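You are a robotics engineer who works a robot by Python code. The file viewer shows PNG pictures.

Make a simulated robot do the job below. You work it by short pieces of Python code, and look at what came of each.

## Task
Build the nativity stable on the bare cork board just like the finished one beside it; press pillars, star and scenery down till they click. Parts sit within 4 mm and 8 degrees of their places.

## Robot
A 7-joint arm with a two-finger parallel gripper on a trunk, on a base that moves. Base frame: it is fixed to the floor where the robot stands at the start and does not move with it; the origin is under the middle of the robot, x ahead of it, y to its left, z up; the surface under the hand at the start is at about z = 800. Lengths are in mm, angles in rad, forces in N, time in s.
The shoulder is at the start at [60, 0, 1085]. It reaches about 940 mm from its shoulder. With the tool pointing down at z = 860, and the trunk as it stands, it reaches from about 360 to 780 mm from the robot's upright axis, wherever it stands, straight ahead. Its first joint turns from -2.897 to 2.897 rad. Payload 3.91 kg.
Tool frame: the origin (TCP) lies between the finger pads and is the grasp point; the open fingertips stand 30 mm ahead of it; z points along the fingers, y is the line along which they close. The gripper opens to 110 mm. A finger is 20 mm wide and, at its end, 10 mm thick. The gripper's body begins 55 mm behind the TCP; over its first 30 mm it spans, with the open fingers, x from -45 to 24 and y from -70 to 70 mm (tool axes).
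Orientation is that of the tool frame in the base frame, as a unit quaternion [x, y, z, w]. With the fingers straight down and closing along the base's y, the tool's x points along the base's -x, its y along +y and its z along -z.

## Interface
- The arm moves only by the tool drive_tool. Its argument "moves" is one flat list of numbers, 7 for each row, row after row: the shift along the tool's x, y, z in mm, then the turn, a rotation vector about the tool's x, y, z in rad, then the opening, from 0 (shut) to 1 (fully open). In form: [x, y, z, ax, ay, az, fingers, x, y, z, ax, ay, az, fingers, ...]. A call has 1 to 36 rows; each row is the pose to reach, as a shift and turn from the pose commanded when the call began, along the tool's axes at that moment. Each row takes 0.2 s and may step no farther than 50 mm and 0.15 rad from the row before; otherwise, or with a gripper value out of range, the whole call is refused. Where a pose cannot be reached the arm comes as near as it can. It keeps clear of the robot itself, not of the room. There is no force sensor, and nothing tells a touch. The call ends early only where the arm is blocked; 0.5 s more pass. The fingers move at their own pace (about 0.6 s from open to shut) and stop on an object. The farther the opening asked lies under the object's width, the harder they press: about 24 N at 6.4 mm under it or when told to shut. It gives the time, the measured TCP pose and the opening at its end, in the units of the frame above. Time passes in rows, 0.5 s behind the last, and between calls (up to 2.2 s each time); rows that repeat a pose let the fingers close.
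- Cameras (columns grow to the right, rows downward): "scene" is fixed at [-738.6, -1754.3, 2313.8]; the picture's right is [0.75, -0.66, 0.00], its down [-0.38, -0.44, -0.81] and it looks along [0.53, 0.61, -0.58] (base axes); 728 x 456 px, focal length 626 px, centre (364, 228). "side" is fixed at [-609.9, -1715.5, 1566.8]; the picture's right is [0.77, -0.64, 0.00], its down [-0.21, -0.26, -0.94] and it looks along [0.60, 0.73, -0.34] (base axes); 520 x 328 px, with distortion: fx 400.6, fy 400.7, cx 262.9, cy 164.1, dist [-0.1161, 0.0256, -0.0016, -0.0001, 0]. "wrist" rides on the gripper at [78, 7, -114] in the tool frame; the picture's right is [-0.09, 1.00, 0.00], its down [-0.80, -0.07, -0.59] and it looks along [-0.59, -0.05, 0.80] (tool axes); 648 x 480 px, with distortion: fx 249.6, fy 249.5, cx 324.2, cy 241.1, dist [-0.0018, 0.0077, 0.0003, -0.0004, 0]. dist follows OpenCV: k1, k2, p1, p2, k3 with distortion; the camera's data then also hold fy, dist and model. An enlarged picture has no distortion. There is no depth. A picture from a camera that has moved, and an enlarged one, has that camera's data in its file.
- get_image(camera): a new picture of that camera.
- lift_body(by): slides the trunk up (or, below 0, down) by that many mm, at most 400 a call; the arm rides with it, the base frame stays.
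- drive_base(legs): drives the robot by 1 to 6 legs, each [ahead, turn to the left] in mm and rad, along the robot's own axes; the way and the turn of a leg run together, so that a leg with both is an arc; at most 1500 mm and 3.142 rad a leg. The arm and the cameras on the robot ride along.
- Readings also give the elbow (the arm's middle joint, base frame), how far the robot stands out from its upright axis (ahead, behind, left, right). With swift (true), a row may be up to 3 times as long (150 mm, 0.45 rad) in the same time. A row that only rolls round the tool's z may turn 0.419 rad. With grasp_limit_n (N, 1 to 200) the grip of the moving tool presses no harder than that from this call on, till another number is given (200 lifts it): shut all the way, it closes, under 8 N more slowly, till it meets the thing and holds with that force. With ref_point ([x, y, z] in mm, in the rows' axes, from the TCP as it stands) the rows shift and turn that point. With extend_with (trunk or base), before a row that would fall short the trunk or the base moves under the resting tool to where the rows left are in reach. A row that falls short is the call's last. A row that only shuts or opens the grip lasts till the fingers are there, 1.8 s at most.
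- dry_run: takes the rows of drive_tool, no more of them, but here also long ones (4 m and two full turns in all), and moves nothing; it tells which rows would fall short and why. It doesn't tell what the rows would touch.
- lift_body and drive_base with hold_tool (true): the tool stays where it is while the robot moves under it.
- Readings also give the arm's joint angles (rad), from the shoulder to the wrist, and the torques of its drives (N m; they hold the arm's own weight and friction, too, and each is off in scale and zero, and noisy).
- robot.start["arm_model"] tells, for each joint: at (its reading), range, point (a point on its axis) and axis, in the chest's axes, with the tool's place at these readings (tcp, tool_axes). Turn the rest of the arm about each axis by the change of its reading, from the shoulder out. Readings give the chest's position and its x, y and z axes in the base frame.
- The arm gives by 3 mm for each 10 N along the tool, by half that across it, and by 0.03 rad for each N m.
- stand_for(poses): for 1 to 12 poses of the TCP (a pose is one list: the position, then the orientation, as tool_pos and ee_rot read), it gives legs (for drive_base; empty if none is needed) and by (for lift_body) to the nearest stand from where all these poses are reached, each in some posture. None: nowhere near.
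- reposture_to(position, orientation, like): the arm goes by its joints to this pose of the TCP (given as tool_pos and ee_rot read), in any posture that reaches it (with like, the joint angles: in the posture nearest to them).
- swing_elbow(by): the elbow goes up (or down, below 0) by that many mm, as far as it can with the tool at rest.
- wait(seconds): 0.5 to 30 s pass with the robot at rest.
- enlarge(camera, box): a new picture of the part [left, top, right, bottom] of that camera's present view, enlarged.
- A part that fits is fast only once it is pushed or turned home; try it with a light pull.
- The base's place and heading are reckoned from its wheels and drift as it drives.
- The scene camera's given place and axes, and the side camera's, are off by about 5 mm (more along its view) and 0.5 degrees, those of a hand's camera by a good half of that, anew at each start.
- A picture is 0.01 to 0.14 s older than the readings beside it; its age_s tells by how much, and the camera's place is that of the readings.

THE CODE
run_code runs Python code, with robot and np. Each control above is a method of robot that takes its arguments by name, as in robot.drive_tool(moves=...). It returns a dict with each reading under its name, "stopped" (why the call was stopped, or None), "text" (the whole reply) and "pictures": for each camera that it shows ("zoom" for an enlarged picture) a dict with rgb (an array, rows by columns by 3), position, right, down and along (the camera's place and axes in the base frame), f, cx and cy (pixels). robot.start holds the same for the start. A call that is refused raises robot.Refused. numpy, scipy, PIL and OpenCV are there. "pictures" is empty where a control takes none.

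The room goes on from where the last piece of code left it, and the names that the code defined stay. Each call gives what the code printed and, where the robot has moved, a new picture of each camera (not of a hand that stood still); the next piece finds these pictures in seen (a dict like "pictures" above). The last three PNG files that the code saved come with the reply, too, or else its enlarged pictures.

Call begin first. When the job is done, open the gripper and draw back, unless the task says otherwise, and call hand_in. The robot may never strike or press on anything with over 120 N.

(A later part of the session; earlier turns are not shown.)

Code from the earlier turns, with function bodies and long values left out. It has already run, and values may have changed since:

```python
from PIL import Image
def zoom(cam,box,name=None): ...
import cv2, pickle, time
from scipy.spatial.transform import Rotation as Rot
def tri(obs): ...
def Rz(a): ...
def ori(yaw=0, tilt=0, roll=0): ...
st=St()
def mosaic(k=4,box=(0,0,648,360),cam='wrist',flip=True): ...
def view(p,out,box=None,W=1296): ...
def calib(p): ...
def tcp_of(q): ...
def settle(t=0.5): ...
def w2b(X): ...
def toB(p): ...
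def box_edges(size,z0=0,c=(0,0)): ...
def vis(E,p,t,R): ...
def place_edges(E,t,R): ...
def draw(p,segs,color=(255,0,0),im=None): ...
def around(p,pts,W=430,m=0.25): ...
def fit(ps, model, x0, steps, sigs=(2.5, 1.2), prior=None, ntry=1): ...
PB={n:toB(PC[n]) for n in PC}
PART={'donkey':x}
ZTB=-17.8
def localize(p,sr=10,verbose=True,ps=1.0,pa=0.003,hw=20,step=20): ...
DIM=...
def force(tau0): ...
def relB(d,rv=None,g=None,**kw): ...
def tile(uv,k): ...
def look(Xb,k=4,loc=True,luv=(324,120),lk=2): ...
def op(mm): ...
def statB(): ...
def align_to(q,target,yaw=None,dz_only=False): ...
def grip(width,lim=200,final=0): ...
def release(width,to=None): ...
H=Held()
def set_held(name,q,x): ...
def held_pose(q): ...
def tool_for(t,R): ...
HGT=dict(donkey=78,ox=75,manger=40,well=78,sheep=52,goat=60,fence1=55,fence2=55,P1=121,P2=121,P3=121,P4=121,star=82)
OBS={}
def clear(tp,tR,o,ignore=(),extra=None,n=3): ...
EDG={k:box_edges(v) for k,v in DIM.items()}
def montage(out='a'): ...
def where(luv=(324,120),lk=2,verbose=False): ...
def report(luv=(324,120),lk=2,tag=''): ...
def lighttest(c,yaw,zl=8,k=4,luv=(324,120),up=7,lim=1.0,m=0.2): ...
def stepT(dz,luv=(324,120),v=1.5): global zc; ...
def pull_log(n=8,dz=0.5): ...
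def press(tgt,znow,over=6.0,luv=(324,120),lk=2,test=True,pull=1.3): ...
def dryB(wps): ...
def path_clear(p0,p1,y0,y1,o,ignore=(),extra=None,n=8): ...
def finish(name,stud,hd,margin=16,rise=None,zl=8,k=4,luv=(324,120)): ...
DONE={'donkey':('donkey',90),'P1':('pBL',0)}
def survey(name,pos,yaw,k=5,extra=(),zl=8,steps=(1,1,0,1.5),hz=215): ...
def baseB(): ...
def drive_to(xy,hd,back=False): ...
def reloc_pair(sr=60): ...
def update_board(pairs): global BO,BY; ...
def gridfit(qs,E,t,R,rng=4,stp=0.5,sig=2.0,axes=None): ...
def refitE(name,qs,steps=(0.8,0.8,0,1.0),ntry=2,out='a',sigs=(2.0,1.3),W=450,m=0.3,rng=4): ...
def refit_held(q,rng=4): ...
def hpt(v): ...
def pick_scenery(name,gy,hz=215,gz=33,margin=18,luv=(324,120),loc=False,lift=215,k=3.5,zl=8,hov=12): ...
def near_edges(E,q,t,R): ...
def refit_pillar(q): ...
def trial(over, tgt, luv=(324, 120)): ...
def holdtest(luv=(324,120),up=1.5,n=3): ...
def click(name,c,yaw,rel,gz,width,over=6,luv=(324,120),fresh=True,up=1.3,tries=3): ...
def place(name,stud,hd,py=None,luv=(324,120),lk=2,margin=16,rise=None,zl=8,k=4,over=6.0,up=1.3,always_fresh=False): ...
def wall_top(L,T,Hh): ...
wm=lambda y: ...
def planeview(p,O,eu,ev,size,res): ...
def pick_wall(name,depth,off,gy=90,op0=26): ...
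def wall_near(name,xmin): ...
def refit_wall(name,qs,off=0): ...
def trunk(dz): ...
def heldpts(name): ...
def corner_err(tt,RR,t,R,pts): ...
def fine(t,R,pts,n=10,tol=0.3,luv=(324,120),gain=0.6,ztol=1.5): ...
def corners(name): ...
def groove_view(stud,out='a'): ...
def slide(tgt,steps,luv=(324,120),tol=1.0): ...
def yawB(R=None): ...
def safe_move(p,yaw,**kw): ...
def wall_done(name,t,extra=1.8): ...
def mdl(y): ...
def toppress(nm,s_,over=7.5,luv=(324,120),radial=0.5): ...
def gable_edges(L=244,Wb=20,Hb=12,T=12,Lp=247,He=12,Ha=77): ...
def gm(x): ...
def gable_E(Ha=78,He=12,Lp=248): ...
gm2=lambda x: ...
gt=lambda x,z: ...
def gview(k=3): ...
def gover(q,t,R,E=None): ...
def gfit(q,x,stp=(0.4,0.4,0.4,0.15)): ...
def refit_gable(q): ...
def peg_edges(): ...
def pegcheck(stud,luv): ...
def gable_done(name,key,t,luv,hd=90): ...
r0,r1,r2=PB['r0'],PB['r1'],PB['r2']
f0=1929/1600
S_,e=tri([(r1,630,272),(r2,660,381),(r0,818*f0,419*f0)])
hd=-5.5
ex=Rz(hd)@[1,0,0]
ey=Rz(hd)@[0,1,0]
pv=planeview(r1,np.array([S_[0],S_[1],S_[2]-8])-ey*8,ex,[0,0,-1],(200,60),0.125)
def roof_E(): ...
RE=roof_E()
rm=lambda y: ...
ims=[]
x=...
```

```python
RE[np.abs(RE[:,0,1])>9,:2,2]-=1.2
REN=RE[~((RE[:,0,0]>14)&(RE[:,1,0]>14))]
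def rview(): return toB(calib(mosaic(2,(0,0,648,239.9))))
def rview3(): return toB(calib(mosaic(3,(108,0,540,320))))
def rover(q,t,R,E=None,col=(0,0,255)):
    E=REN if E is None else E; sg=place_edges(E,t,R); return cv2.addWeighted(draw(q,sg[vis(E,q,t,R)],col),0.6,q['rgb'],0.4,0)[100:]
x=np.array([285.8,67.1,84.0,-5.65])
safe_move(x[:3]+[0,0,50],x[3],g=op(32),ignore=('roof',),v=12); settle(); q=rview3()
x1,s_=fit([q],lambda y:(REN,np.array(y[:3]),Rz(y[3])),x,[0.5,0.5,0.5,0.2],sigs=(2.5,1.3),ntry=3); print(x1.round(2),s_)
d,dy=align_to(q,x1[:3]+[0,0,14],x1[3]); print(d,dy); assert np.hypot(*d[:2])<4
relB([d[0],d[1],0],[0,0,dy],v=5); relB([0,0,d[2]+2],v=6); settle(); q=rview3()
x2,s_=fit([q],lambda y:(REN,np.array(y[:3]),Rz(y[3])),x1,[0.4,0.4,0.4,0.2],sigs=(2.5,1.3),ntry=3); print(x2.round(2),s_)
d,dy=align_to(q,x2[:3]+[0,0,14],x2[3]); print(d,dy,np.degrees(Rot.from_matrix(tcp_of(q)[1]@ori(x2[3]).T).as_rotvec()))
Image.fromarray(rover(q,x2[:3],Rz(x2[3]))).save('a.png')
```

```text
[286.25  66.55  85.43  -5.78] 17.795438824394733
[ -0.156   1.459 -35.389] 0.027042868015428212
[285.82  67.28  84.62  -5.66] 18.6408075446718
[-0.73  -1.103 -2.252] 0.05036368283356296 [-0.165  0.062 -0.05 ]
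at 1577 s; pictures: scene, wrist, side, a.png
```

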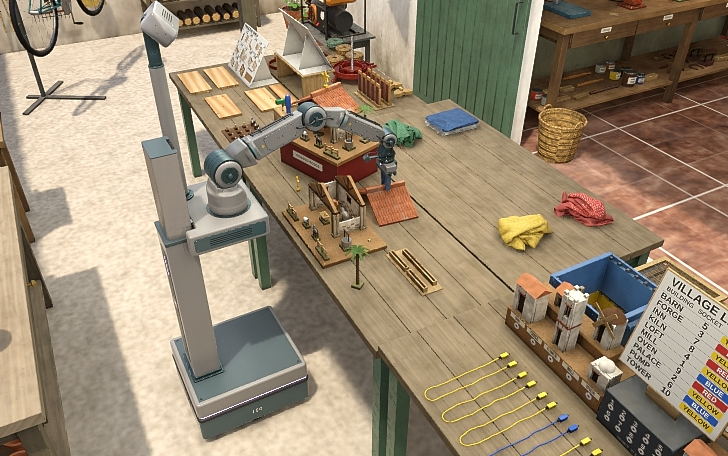

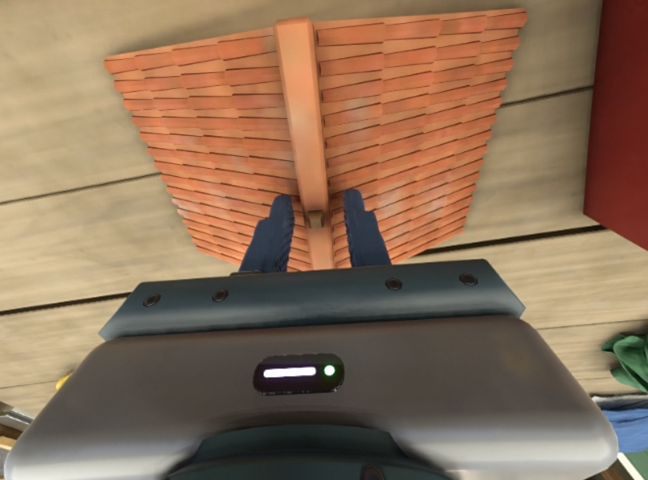

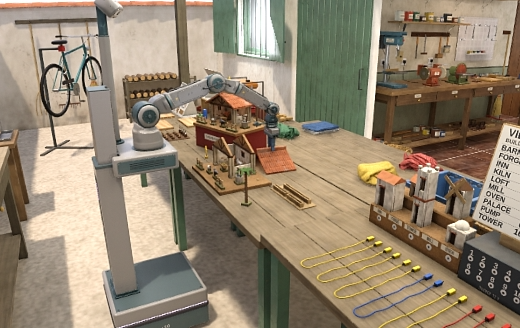

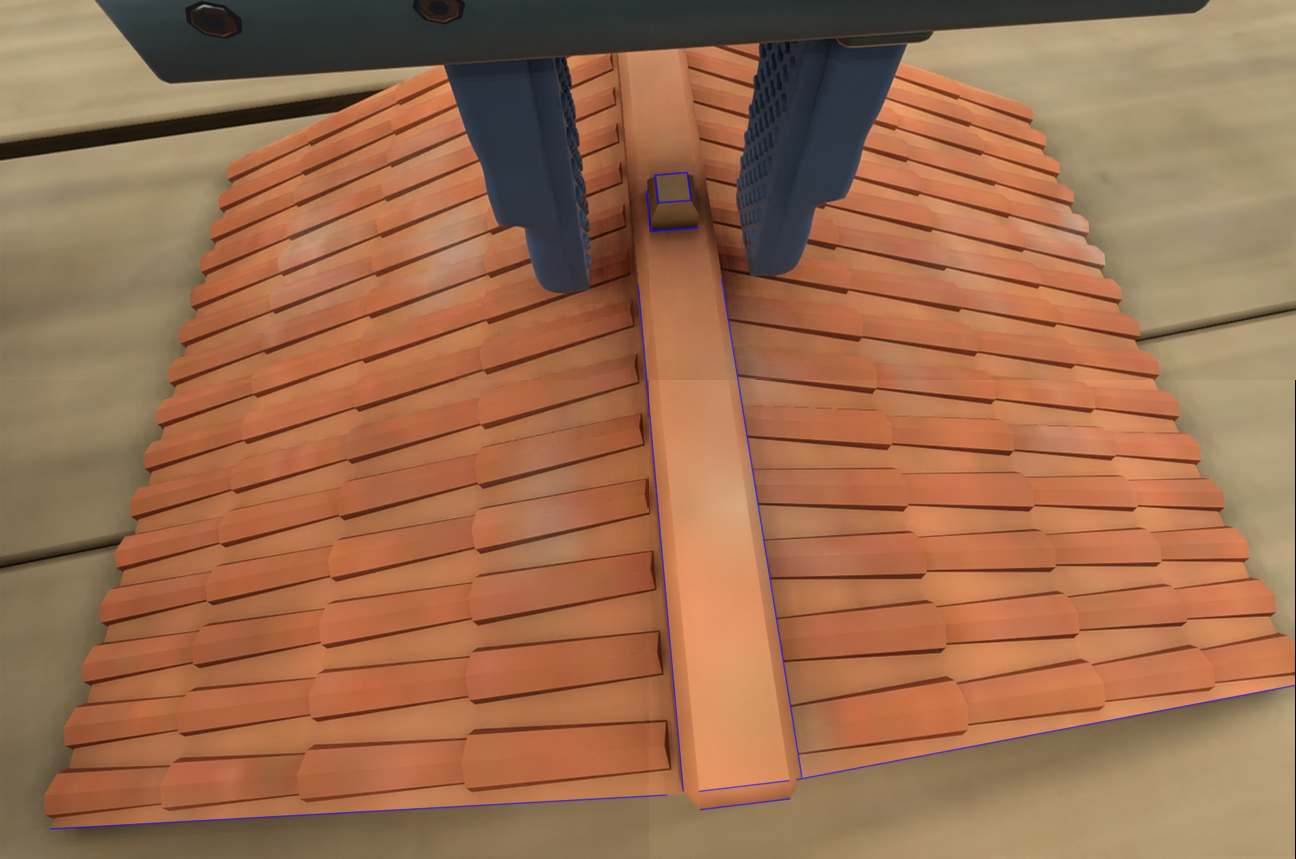

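```python
relB([d[0]*.8,d[1]*.7,d[2]-0.5],v=2); settle(); tau0=st.tau.copy(); grip(16); settle(); q=rview3()
x3,s_=fit([q],lambda y:(REN,np.array(y[:3]),Rz(y[3])),x2,[0.4,0.4,0.4,0.2],sigs=(2.5,1.3),ntry=3); print(x3.round(2),s_, force(tau0).round(1))
set_held('roof',q,x3); H.E=REN; H.w=16; print(np.degrees(Rot.from_matrix(H.R@ori(0)).as_rotvec()))
def refit_roof(q,free=(0.3,0.3,0.3,0.15,0.15,0.1)):
    tp,tR=tcp_of(q); R0_=ori(0).T; rv=np.degrees(Rot.from_matrix(H.R@ori(0)).as_rotvec())
    HRf=lambda y:Rot.from_rotvec(np.radians(y[3:])).as_matrix()@R0_
    y,s_=fit([q],lambda y:(REN,tp+tR@np.array(y[:3]),tR@HRf(y)),[*H.t,*rv],free,sigs=(2.5,1.3),ntry=4); print('held fit',y.round(2),round(s_,1))
    return y[:3].copy(),HRf(y)
qg=q
tau0=st.tau.copy(); relB([0,0,6],v=1.5); relB([0,0,19],v=5); settle(1.0); print('F',force(tau0).round(1),st.open)
q=rview3(); refit_roof(q); Image.fromarray(rover(q,*held_pose(q))).save('a.png')
```

```text
grip: opening 15.7
[285.8   67.55  84.34  -5.7 ] 18.792623831639375 [ 0.8 -0.1 -0.3]
in tool [-0.02 -0.08 13.45]
[0.016 0.161 0.02 ]
F [-1.6  0.6 -1.7] 15.7
held fit [-0.05 -0.09 13.5  -0.08  0.22  0.05] 17.7
at 1585 s; pictures: scene, wrist, side, a.png
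```

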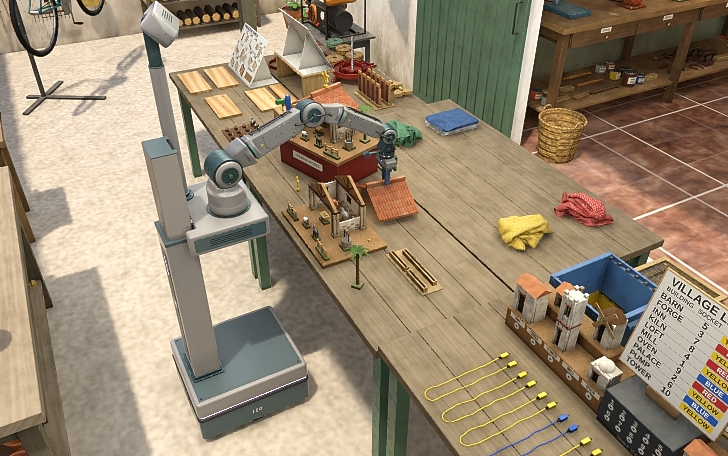

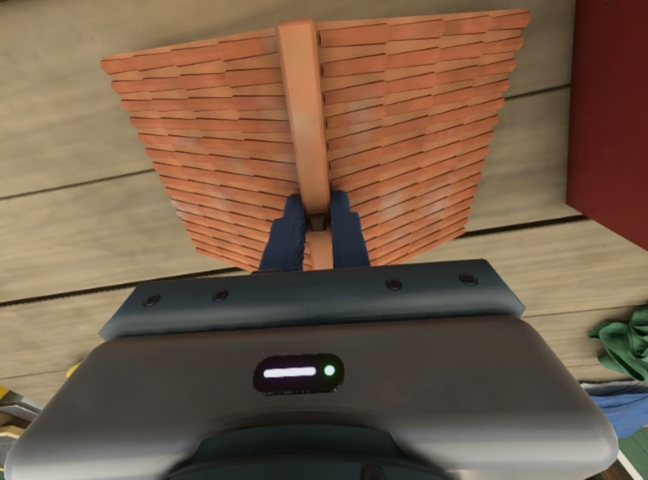

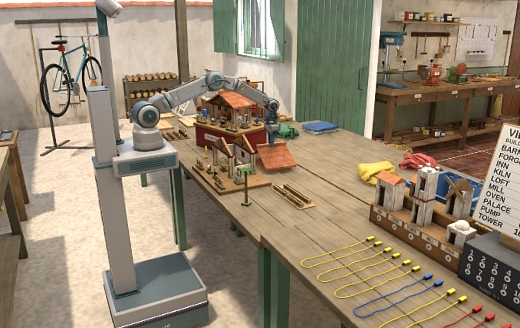

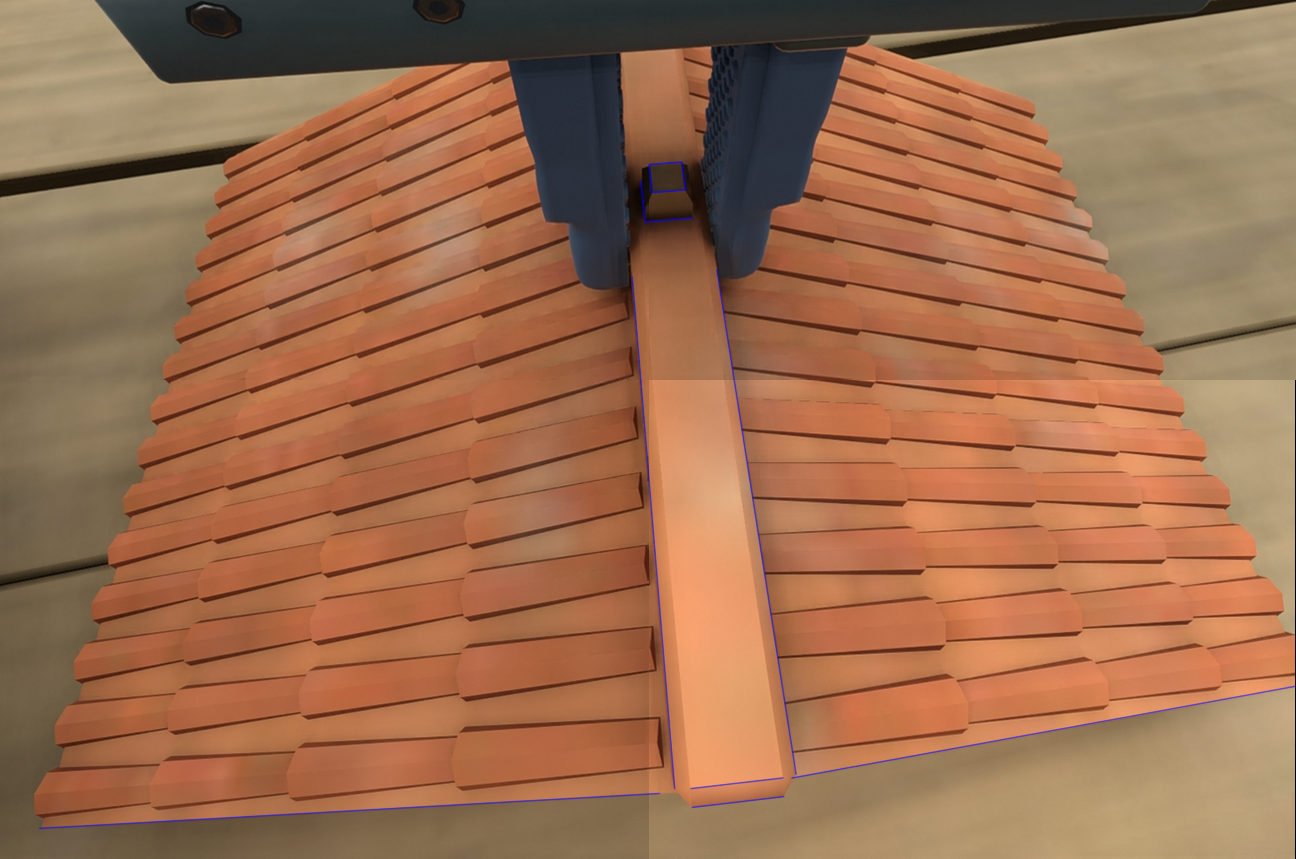

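```python
H.t,H.R=refit_roof(q)
def roofpts():
    P=[]
    for x_ in np.linspace(-90,90,19):
        for y_ in np.linspace(-147,147,37):
            P.append([x_,y_,-17-abs(y_)*0.532]); P.append([x_,y_*143/147,-26-abs(y_*143/147)*0.532-(10 if abs(y_)<92 else 0)])
    return np.array(P)
_heldpts=heldpts
def heldpts(name): return roofpts()@H.R.T+H.t if name=='roof' else _heldpts(name)
del OBS['roof']; st.yaw=yawB()
p=w2b(st.cp); safe_move([p[0],p[1]-10,200],-4,held=True,v=15); safe_move([p[0]-15,50,340],0,held=True,v=15)
safe_move([160,50,340],0,held=True,v=15); safe_move([45,50,340],0,held=True,v=15); settle()
q=rview3(); refit_roof(q); statB()
l=where((324,60),1.2,verbose=True)
```

```text
held fit [-0.05 -0.09 13.5  -0.08  0.22  0.05] 17.7
held fit [-0.06 -0.04 13.28 -0.11  0.21  0.06] 15.3
TCP_b [ 44.5  49.4 340.3] cmd [ 45.  50. 340.] rot err [-0.24 -0.09  0.08] open 15.7 q [-0.21  0.24 -0.31  1.92  0.08  0.99 -0.12]
loc n 25 res mm 0.07 d [-0.05  0.28  0.17] [ 0.08  0.03 -0.05]
at 1594 s; pictures: scene, wrist, side, 2801_zoom.png, 2802_zoom.png, 2803_zoom.png
```

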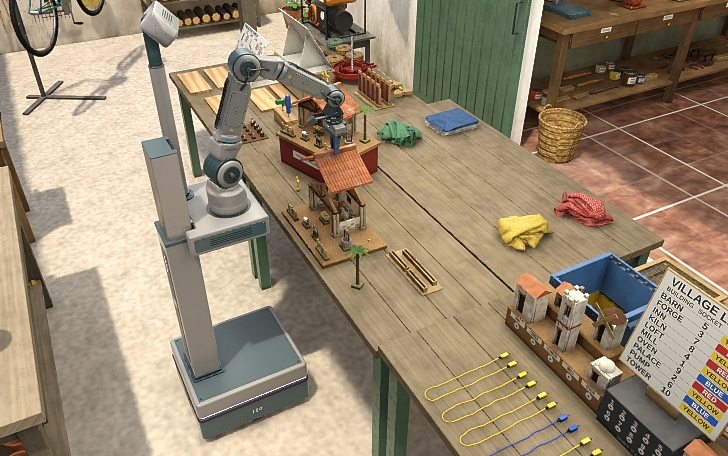

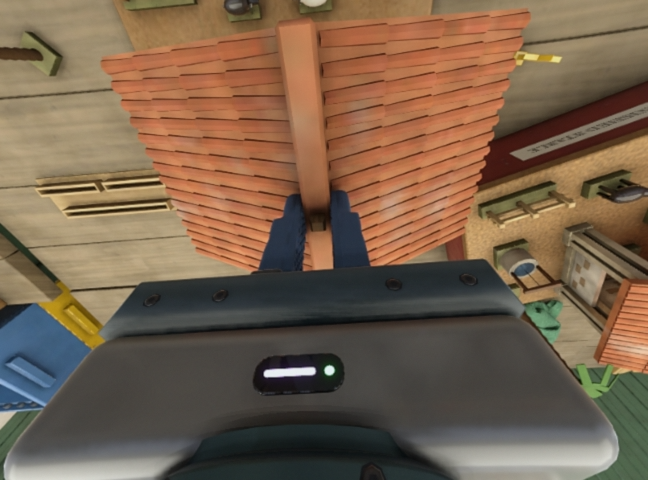

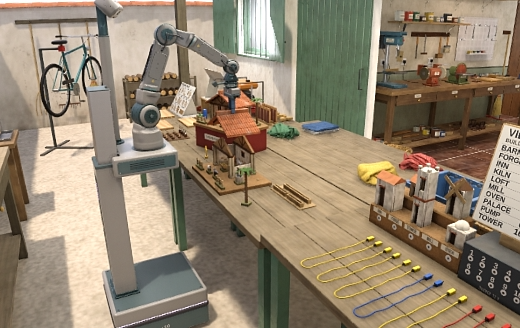

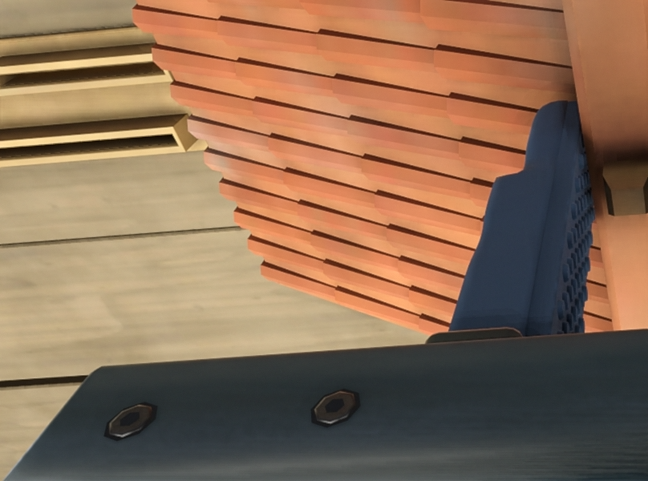

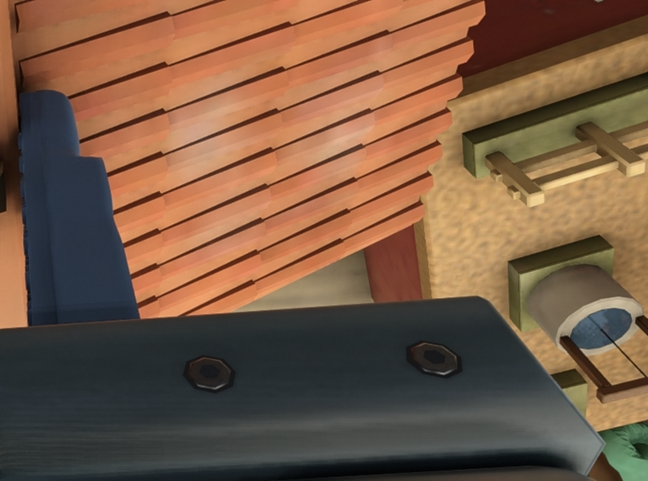

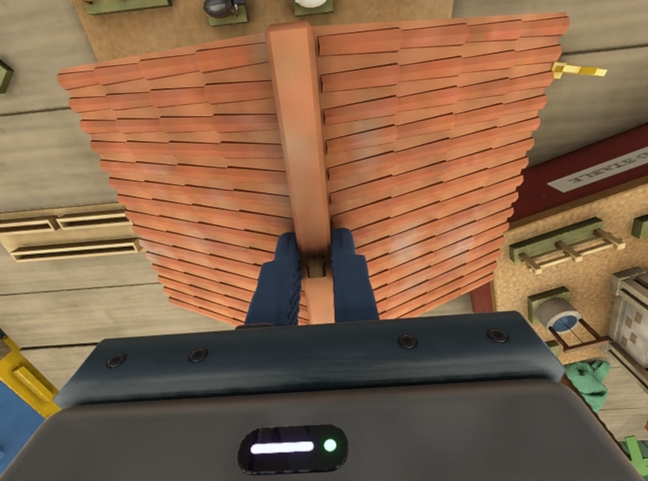

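```python
_where=where
def where(luv=(324,120),lk=2,verbose=False):
    if luv=='band':
        l=localize(calib(mosaic(2,(0,0,648,239.9))),verbose=verbose,hw=14,step=10); st.lastl=l
        if not l['loc']: print('WARNING not localised')
        return l
    return _where(luv,lk,verbose)
RT=np.array([44.6,50.05,214.0]); RP=np.array([[60,90,-70],[60,-90,-70],[-60,90,-70],[-60,-90,-70],[60,0,-26],[-60,0,-26]],float)
tp,tR=tool_for(RT+[0,0,30],np.eye(3)); relB([0,0,tp[2]-w2b(st.cp)[2]],v=10); settle()
l=where('band',verbose=True); print(held_pose(l)[0], held_pose(toB(calib(tile((324,120),2))))[0])
t,R,ce=fine(RT+[0,0,22],np.eye(3),RP,luv='band',tol=0.45,n=12)
q=rview3(); refit_roof(q); l=where('band',verbose=True); view(l,'a',W=1296)
z_=zoom('side',[200,105,290,200],'b')
```

```text
loc n 115 res mm 0.07 d [ 0.85 -1.54  2.42] [ 0.36  0.15 -0.02]
[ 46.471  48.305 244.474] [ 45.963  49.069 242.316]
  n 114 error [-1.74  1.5  -7.86] [-0.07 -0.28  0.08] corner 1.61
  n 113 error [ 0.52  0.34 -2.6 ] [-0.23 -0.24  0.13] corner 1.02
  n 117 error [ 0.14 -0.4   0.74] [0.15 0.11 0.09] corner 0.43
held fit [-0.05 -0.05 13.39 -0.16  0.21  0.06] 15.8
loc n 118 res mm 0.08 d [ 1.17 -1.39  1.37] [0.35 0.13 0.03]
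Traceback (most recent call last):
  File "code155", line 13, in <module>
    z_=zoom('side',[200,105,290,200],'b')
  File "code2", line 4, in zoom
    if name: save(z,name)
             ~~~~^^^^^^^^
  File "code1", line 7, in save
    Image.fromarray(p['rgb']).save(name)
    ~~~~~~~~~~~~~~~~~~~~~~~~~~~~~~^^^^^^
ValueError: unknown file extension:
at 1599 s; pictures: scene, wrist, side, a.png
```

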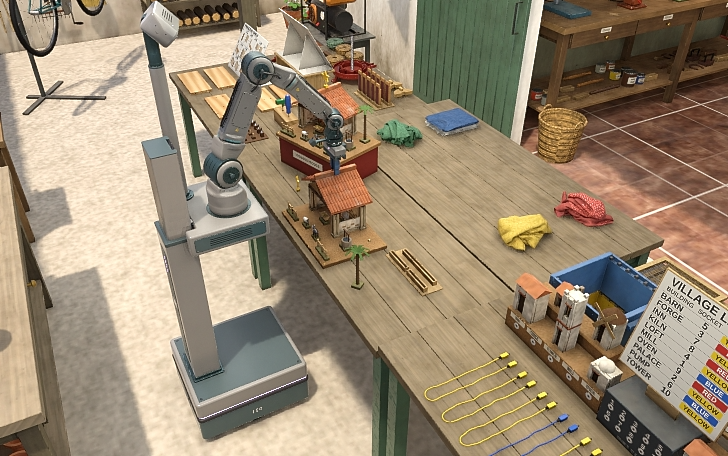

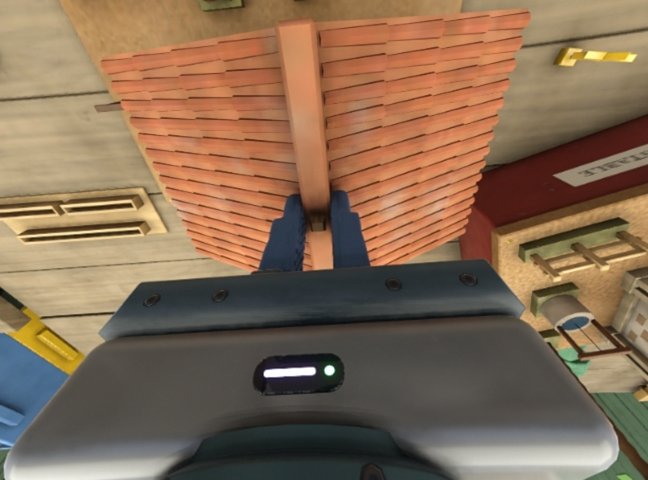

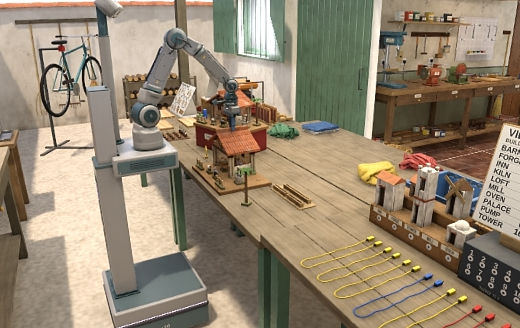

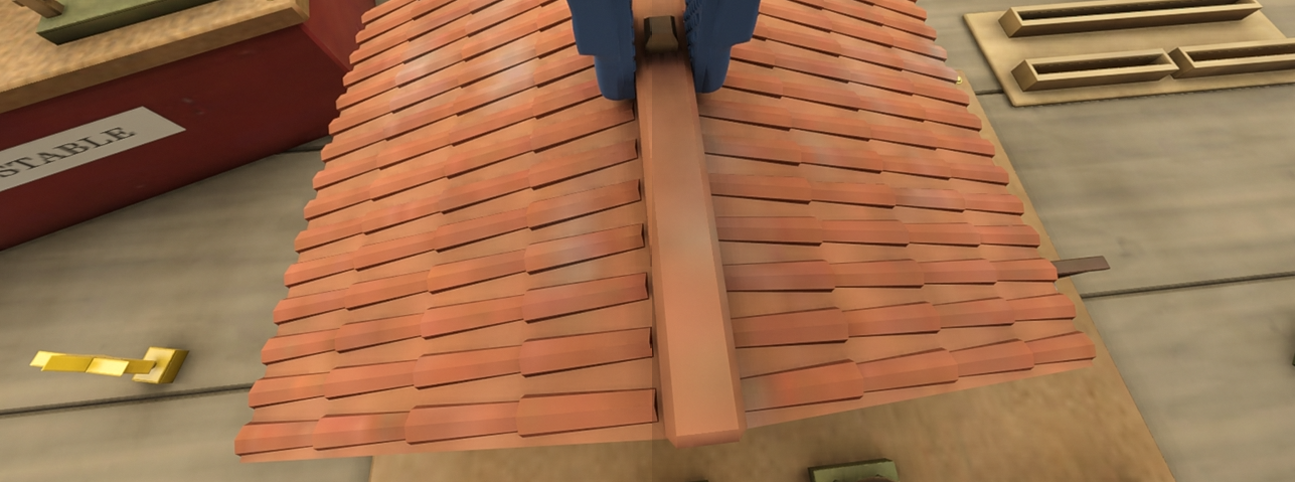

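```python
def rp(l): 
    t,R=held_pose(l); return t.round(2),Rot.from_matrix(R).as_euler('xyz',degrees=True).round(2)
print('kin',rp(toB(calib(tile((324,120),2)))))
for uv,k in(((230,60),2),((300,60),1.5),((280,60),1.4),((200,60),2.5),((170,60),3)):
    p=calib(tile(uv,k)); l=localize(p,hw=14,step=10,ps=0.5,pa=0.0012); print(uv,k,rp(l))
z_=zoom('side',[205,110,285,190],'b.png')
```

```text
kin (array([ 43.62,  50.94, 234.67]), array([-0.43, -0.23, -0.11]))
loc n 114 res mm 0.08 d [ 0.26 -0.34 -0.16] [0.11 0.01 0.04]
(230, 60) 2 (array([ 43.88,  50.91, 234.48]), array([-0.32, -0.23, -0.07]))
loc n 101 res mm 0.09 d [ 0.51 -0.24  0.1 ] [0.12 0.02 0.02]
(300, 60) 1.5 (array([ 44.09,  51.  , 234.72]), array([-0.31, -0.21, -0.09]))
loc n 117 res mm 0.07 d [ 0.15 -0.36 -0.04] [0.13 0.02 0.12]
(280, 60) 1.4 (array([ 43.76,  51.02, 234.58]), array([-0.3 , -0.21,  0.  ]))
loc n 112 res mm 0.07 d [ 0.15 -0.23 -0.12] [0.11 0.02 0.09]
(200, 60) 2.5 (array([ 43.76,  51.06, 234.51]), array([-0.32, -0.22, -0.02]))
loc n 117 res mm 0.08 d [ 0.2  -0.59 -0.08] [0.14 0.01 0.05]
(170, 60) 3 (array([ 43.82,  50.74, 234.56]), array([-0.28, -0.23, -0.06]))
at 1599 s; pictures: b.png
```

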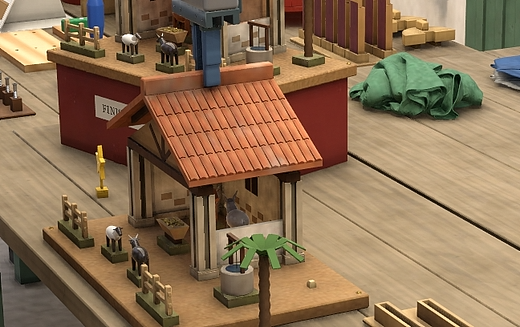

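```python
def where(luv=(324,120),lk=2,verbose=False):
    if isinstance(luv,str):
        l=localize(calib(tile((230,60),2)),verbose=verbose,hw=14,step=10,ps=0.5,pa=0.0012); st.lastl=l
        if not l['loc']: print('WARNING not localised')
        return l
    return _where(luv,lk,verbose)
t,R,ce=fine(RT+[0,0,20],np.eye(3),RP,luv='band',tol=0.42,n=14)
assert ce<0.7
settle(); ok,t=slide(RT,[-5,-4,-3,-3,-3,-2],luv='band',tol=0.9); print(ok,t)
q=rview3(); refit_roof(q); z_=zoom('side',[205,110,285,190],'b.png')
```

```text
n 115 error [ 0.83 -0.84 -0.58] [0.29 0.22 0.04] corner 0.75
  n 113 error [-0.39 -0.33 -0.35] [0.28 0.18 0.04] corner 0.67
  n 114 error [-0.32  0.82 -0.55] [-0.45 -0.07  0.05] corner 0.67
  n 109 error [ 0.44 -0.2  -0.39] [ 0.06 -0.26  0.08] corner 0.88
  n 111 error [ 0.48 -0.16  0.36] [ 0.36  0.15 -0.43] corner 0.99
  n 117 error [ 0.36 -0.41  0.49] [-0.04  0.4   0.03] corner 0.48
  n 115 error [-0.63  0.08 -0.61] [-0.34 -0.03  0.05] corner 0.68
  n 112 error [-0.32 -0.25 -1.29] [-0.02 -0.31  0.07] corner 0.35
 part [ 45.04  50.39 229.72] rpy [-0.13  0.38 -0.04] open 15.7 n 109
    lag -0.58 F [-0.  -0.   0.6]
 part [ 45.83  50.37 226.08] rpy [-0.08  0.44 -0.09] open 15.7 n 113
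    lag 0.36 F [-0.4  0.   0.8]
 part [ 45.5   49.29 223.45] rpy [ 0.02  0.45 -0.07] open 15.7 n 115
    lag 0.37 F [-0.5  0.2  1. ]
 part [ 45.12  49.92 219.87] rpy [-0.03  0.49 -0.08] open 15.7 n 121
    lag -0.58 F [ 0.3 -0.7 -0.2]
 part [ 45.54  50.41 216.47] rpy [-0.11  0.54 -0.11] open 15.7 n 144
    lag -0.40 F [0.2 0.  0. ]
 part [ 45.3   50.37 214.42] rpy [-0.15  0.36 -0.09] open 15.7 n 147
    lag -0.58 F [ 0.5 -0.3  0.7]
True [ 45.299  50.373 214.417]
held fit [-0.06 -0.06 13.4  -0.15  0.22  0.05] 15.5
at 1614 s; pictures: scene, wrist, side, b.png
```

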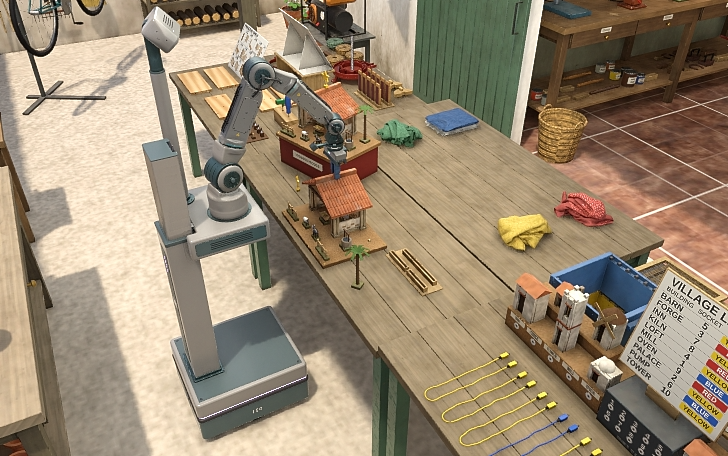

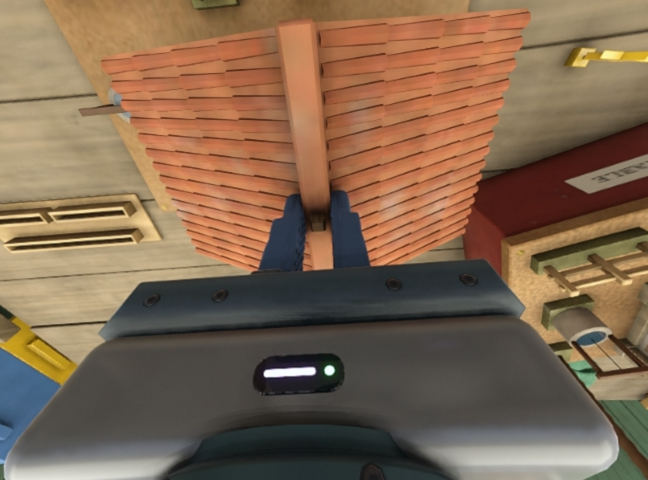

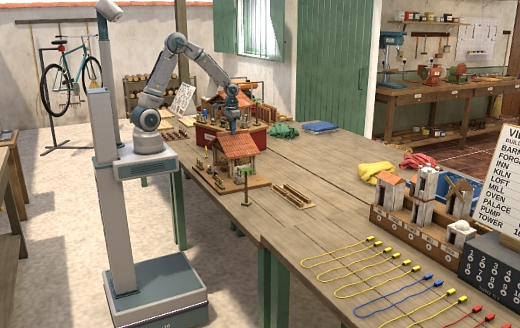

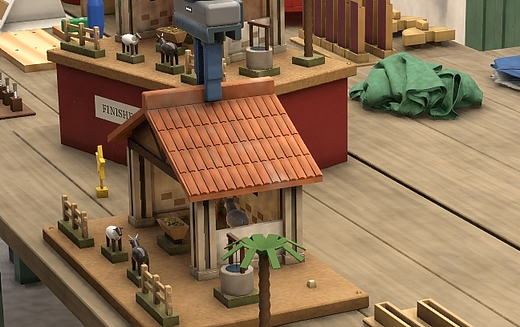

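```python
tau=st.tau.copy()
for dz in(-1.5,-1.5,-1.5):
    trunk(dz); t,R=report('band'); F=force(tau); print('F',F.round(1))
    if F[2]>4.5: break
q=rview3(); refit_roof(q)
```

```text
part [ 45.63  50.23 214.19] rpy [-0.12  0.24 -0.15] open 15.7 n 140
F [-0.3 -0.2  1.9]
 part [ 45.23  50.12 213.94] rpy [-0.05  0.1  -0.16] open 15.7 n 140
F [ 0.4 -0.9  4. ]
 part [ 45.45  49.86 214.06] rpy [ 0.04  0.13 -0.18] open 15.7 n 139
F [ 0.9 -0.8  7.8]
held fit [-0.05 -0.06 13.38 -0.16  0.2   0.05] 15.8
at 1617 s; pictures: scene, wrist, side, 2895_zoom.png, 2896_zoom.png, 2897_zoom.png
```

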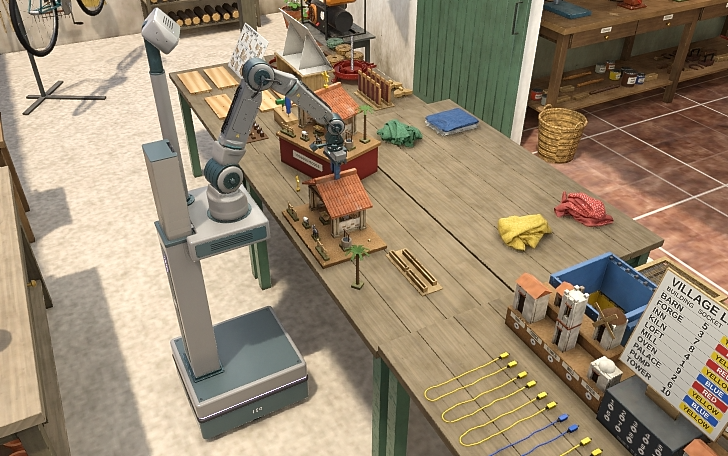

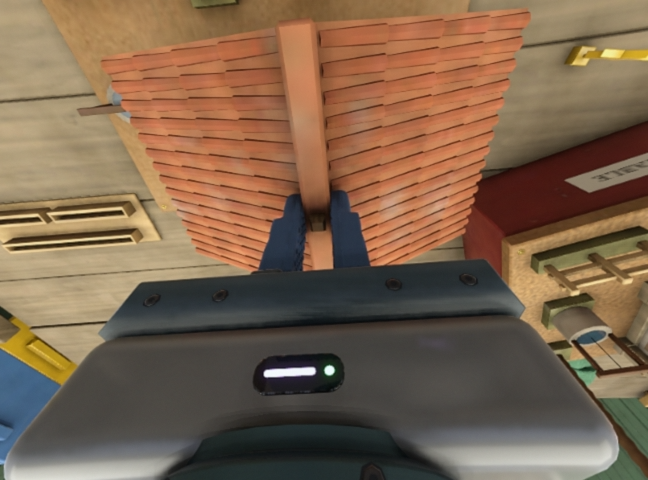

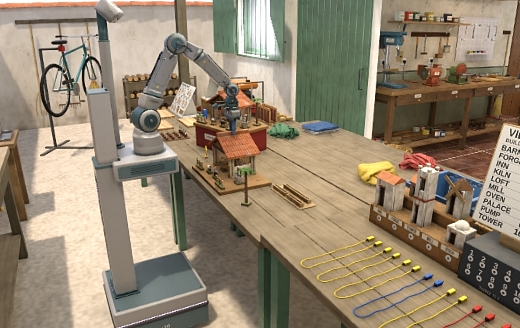

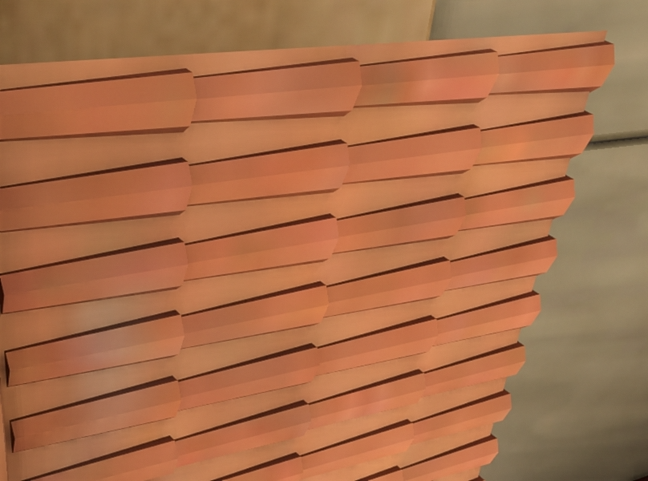

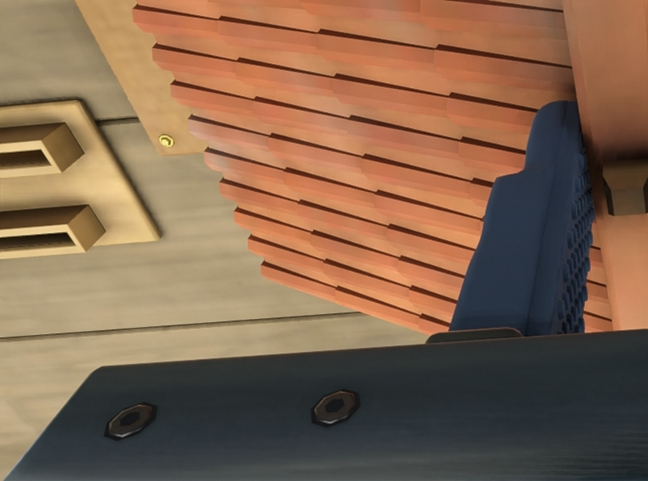

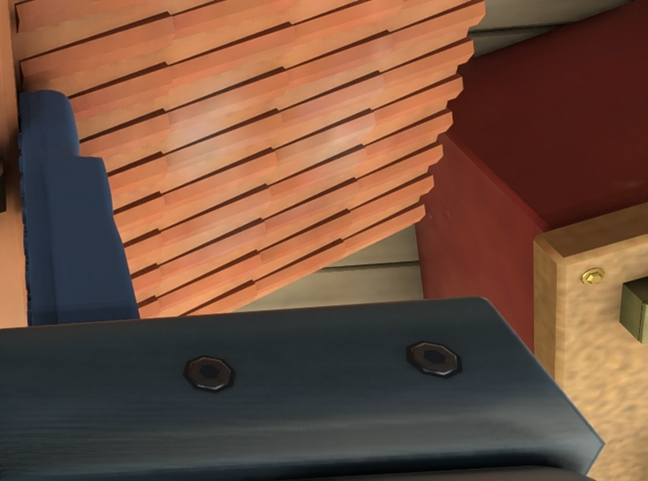

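```python
trunk(2.5); t,R=report('band'); print(force(tau).round(1))
release(16,32); trunk(10); trunk(st.r['trunk travel left (down, up)'][1]-1); relB([0,0,45],v=12); settle(); st.yaw=yawB()
OBS['roof']=[(45,50,0,182,296,111,128),(45,50,0,182,270,111,142),(45,50,0,182,220,111,155),(45,50,0,182,170,111,168),(45,50,0,182,120,111,182),(45,50,0,182,70,111,195),(45,50,0,182,16,111,214),(45,50,0,10,10,111,222)]
safe_move([-20,20,300],0); settle()
q=rview3(); l=where((300,100),verbose=True)
for k_ in('position','right','down','along'): q[k_]=l[k_]
xr,s_=fit([q],lambda y:(RE,np.array(y[:3]),Rz(y[3])),[45.3,50,214,-0.1],[0.4,0.4,0.3,0.2],sigs=(2.5,1.3),ntry=3); print('roof',xr.round(2),s_)
Image.fromarray(rover(q,xr[:3],Rz(xr[3]),RE)).save('a.png'); DONE['roof']=(xr[:3],xr[3])
```

```text
part [ 45.52  49.77 214.16] rpy [ 0.06  0.17 -0.19] open 15.7 n 141
[-0.5 -1.   2.9]
released: opening 31.7
loc n 258 res mm 0.05 d [ 0.72 -0.03 -0.36] [ 0.09 -0.03  0.05]
roof [ 44.92  49.43 214.33  -0.17] 24.0648096936683
at 1625 s; pictures: scene, wrist, side, a.png
```

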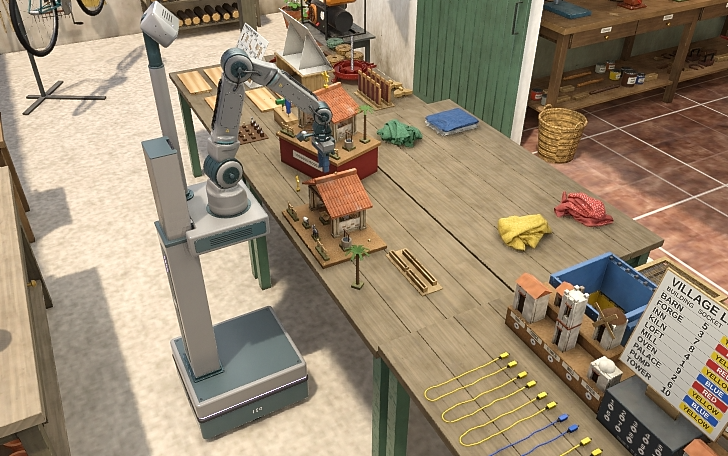

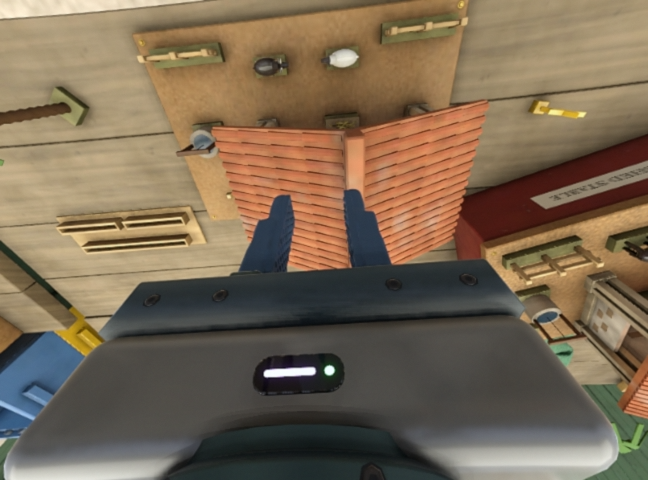

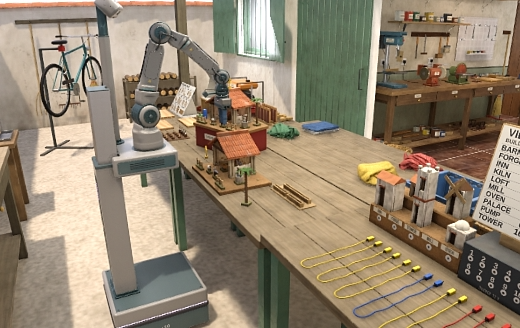

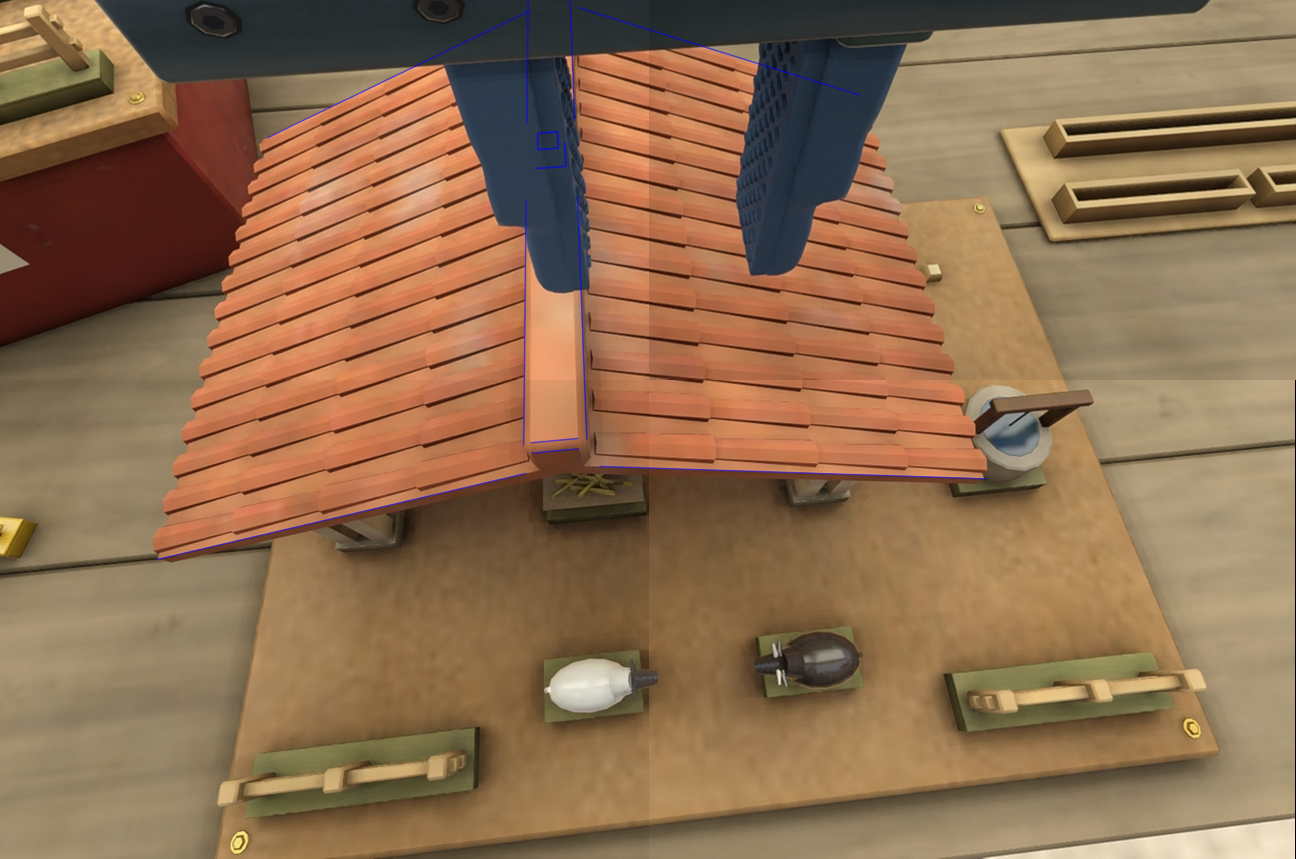

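```python
x=PART['star'].copy(); print(x, EDG['star'].shape, DIM['star'], HGT['star'])
g=np.array([x[0],x[1],ZTB+32.5]); print(clear(g,ori(80.7),30,('star',),n=4), clear(g+[0,0,100],ori(80.7),30,(),n=4))
print(dryB([(np.array([-30,250,300]),ori(40)),(g+[0,0,150],ori(80.7)),(g,ori(80.7)),(g+[0,0,300],ori(80.7)),(np.array([45,50,320]),ori(90)),(np.array([45,50,240]),ori(90))]))
safe_move([-40,200,300],0,g=op(70)); safe_move([-50,349,230],-9.3); safe_move([-55,352,125],-9.3); settle()
qs1=look([x[0],x[1],ZTB+40],k=3.5,loc=False)
safe_move([-20,340,135],40); safe_move([x[0],x[1],ZTB+135],80.7,g=op(34)); settle()
qs2=look([x[0],x[1],ZTB+40],k=3.5,loc=False)
E=box_edges((16,16,12)); 
st.ims=[draw(q_,place_edges(E,x[:3],Rz(x[3]))[vis(E,q_,x[:3],Rz(x[3]))]) for q_ in(qs1,qs2)]; montage()
```

```text
[ -4.577 348.898 -17.8    -9.33   16.     16.     12.   ] (12, 4, 3) (16, 16, 12) 82
[('table', 2.5), ('model', 44.7), ('roof', 47.6), ('gableL', 71.5)] [('star', 22.0), ('model', 53.1), ('roof', 97.8), ('table', 102.5)]
every row is in reach
True
at 1634 s; pictures: scene, wrist, side, a.png
```

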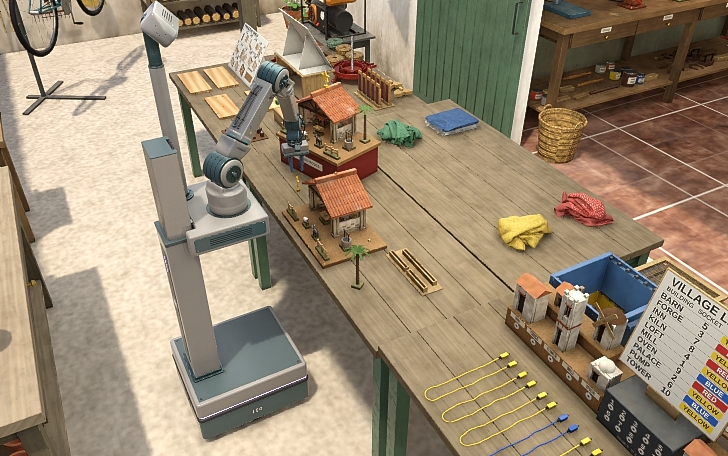

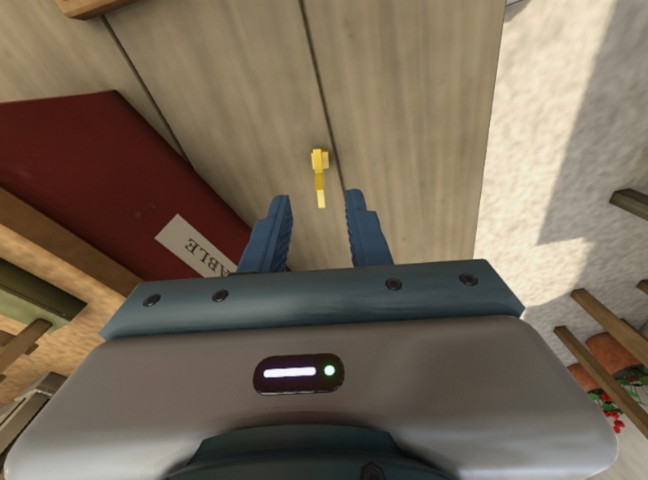

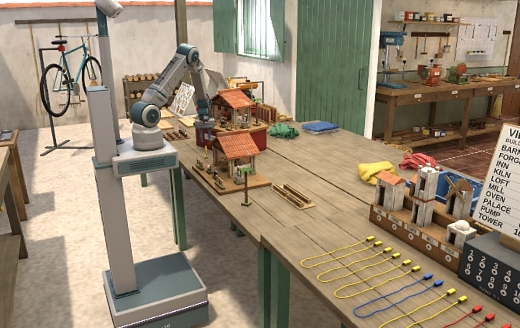

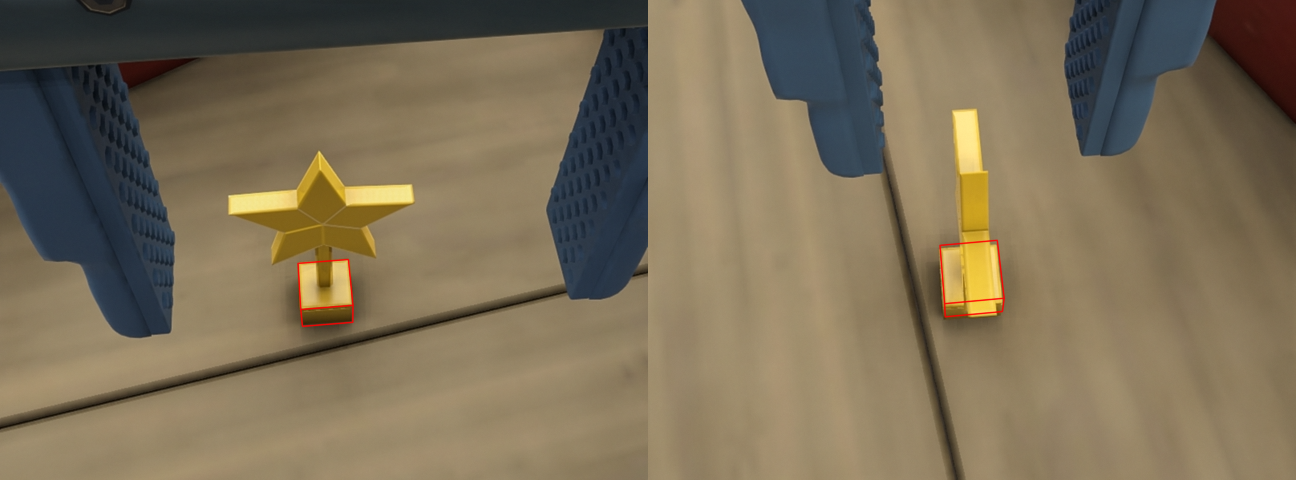

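```python
Rs=Rz(x[3]); O=x[:3]+Rs@[-3,0,45]
pv=planeview(qs1,O,Rs@[0,-1,0],[0,0,-1],(80,110),0.125)
for z in range(0,101,10): cv2.line(pv,(0,int(440-(z-45)*8)),(640,int(440-(z-45)*8)),(0,0,255),1)
for y in range(-30,31,10): cv2.line(pv,(320+y*8,0),(320+y*8,20),(0,0,255),1)
print(tri([(qs1,320,161),(qs2,960-648,172)]),tri([(qs1,319,151),(qs2,988-648,171)]))
pv2=around(qs2,x[:3]+np.array([[0,-30,0],[0,30,82]]),880,0.15)['rgb']
st.ims=[pv,pv2]; montage()
```

```text
(array([ -7.354, 348.374,  62.355]), [[3.4, 2.5], [2.4, -4.5]]) (array([ -1.647, 347.884,  59.438]), [[1.3, 1.0], [0.9, -1.8]])
at 1634 s; pictures: a.png
```

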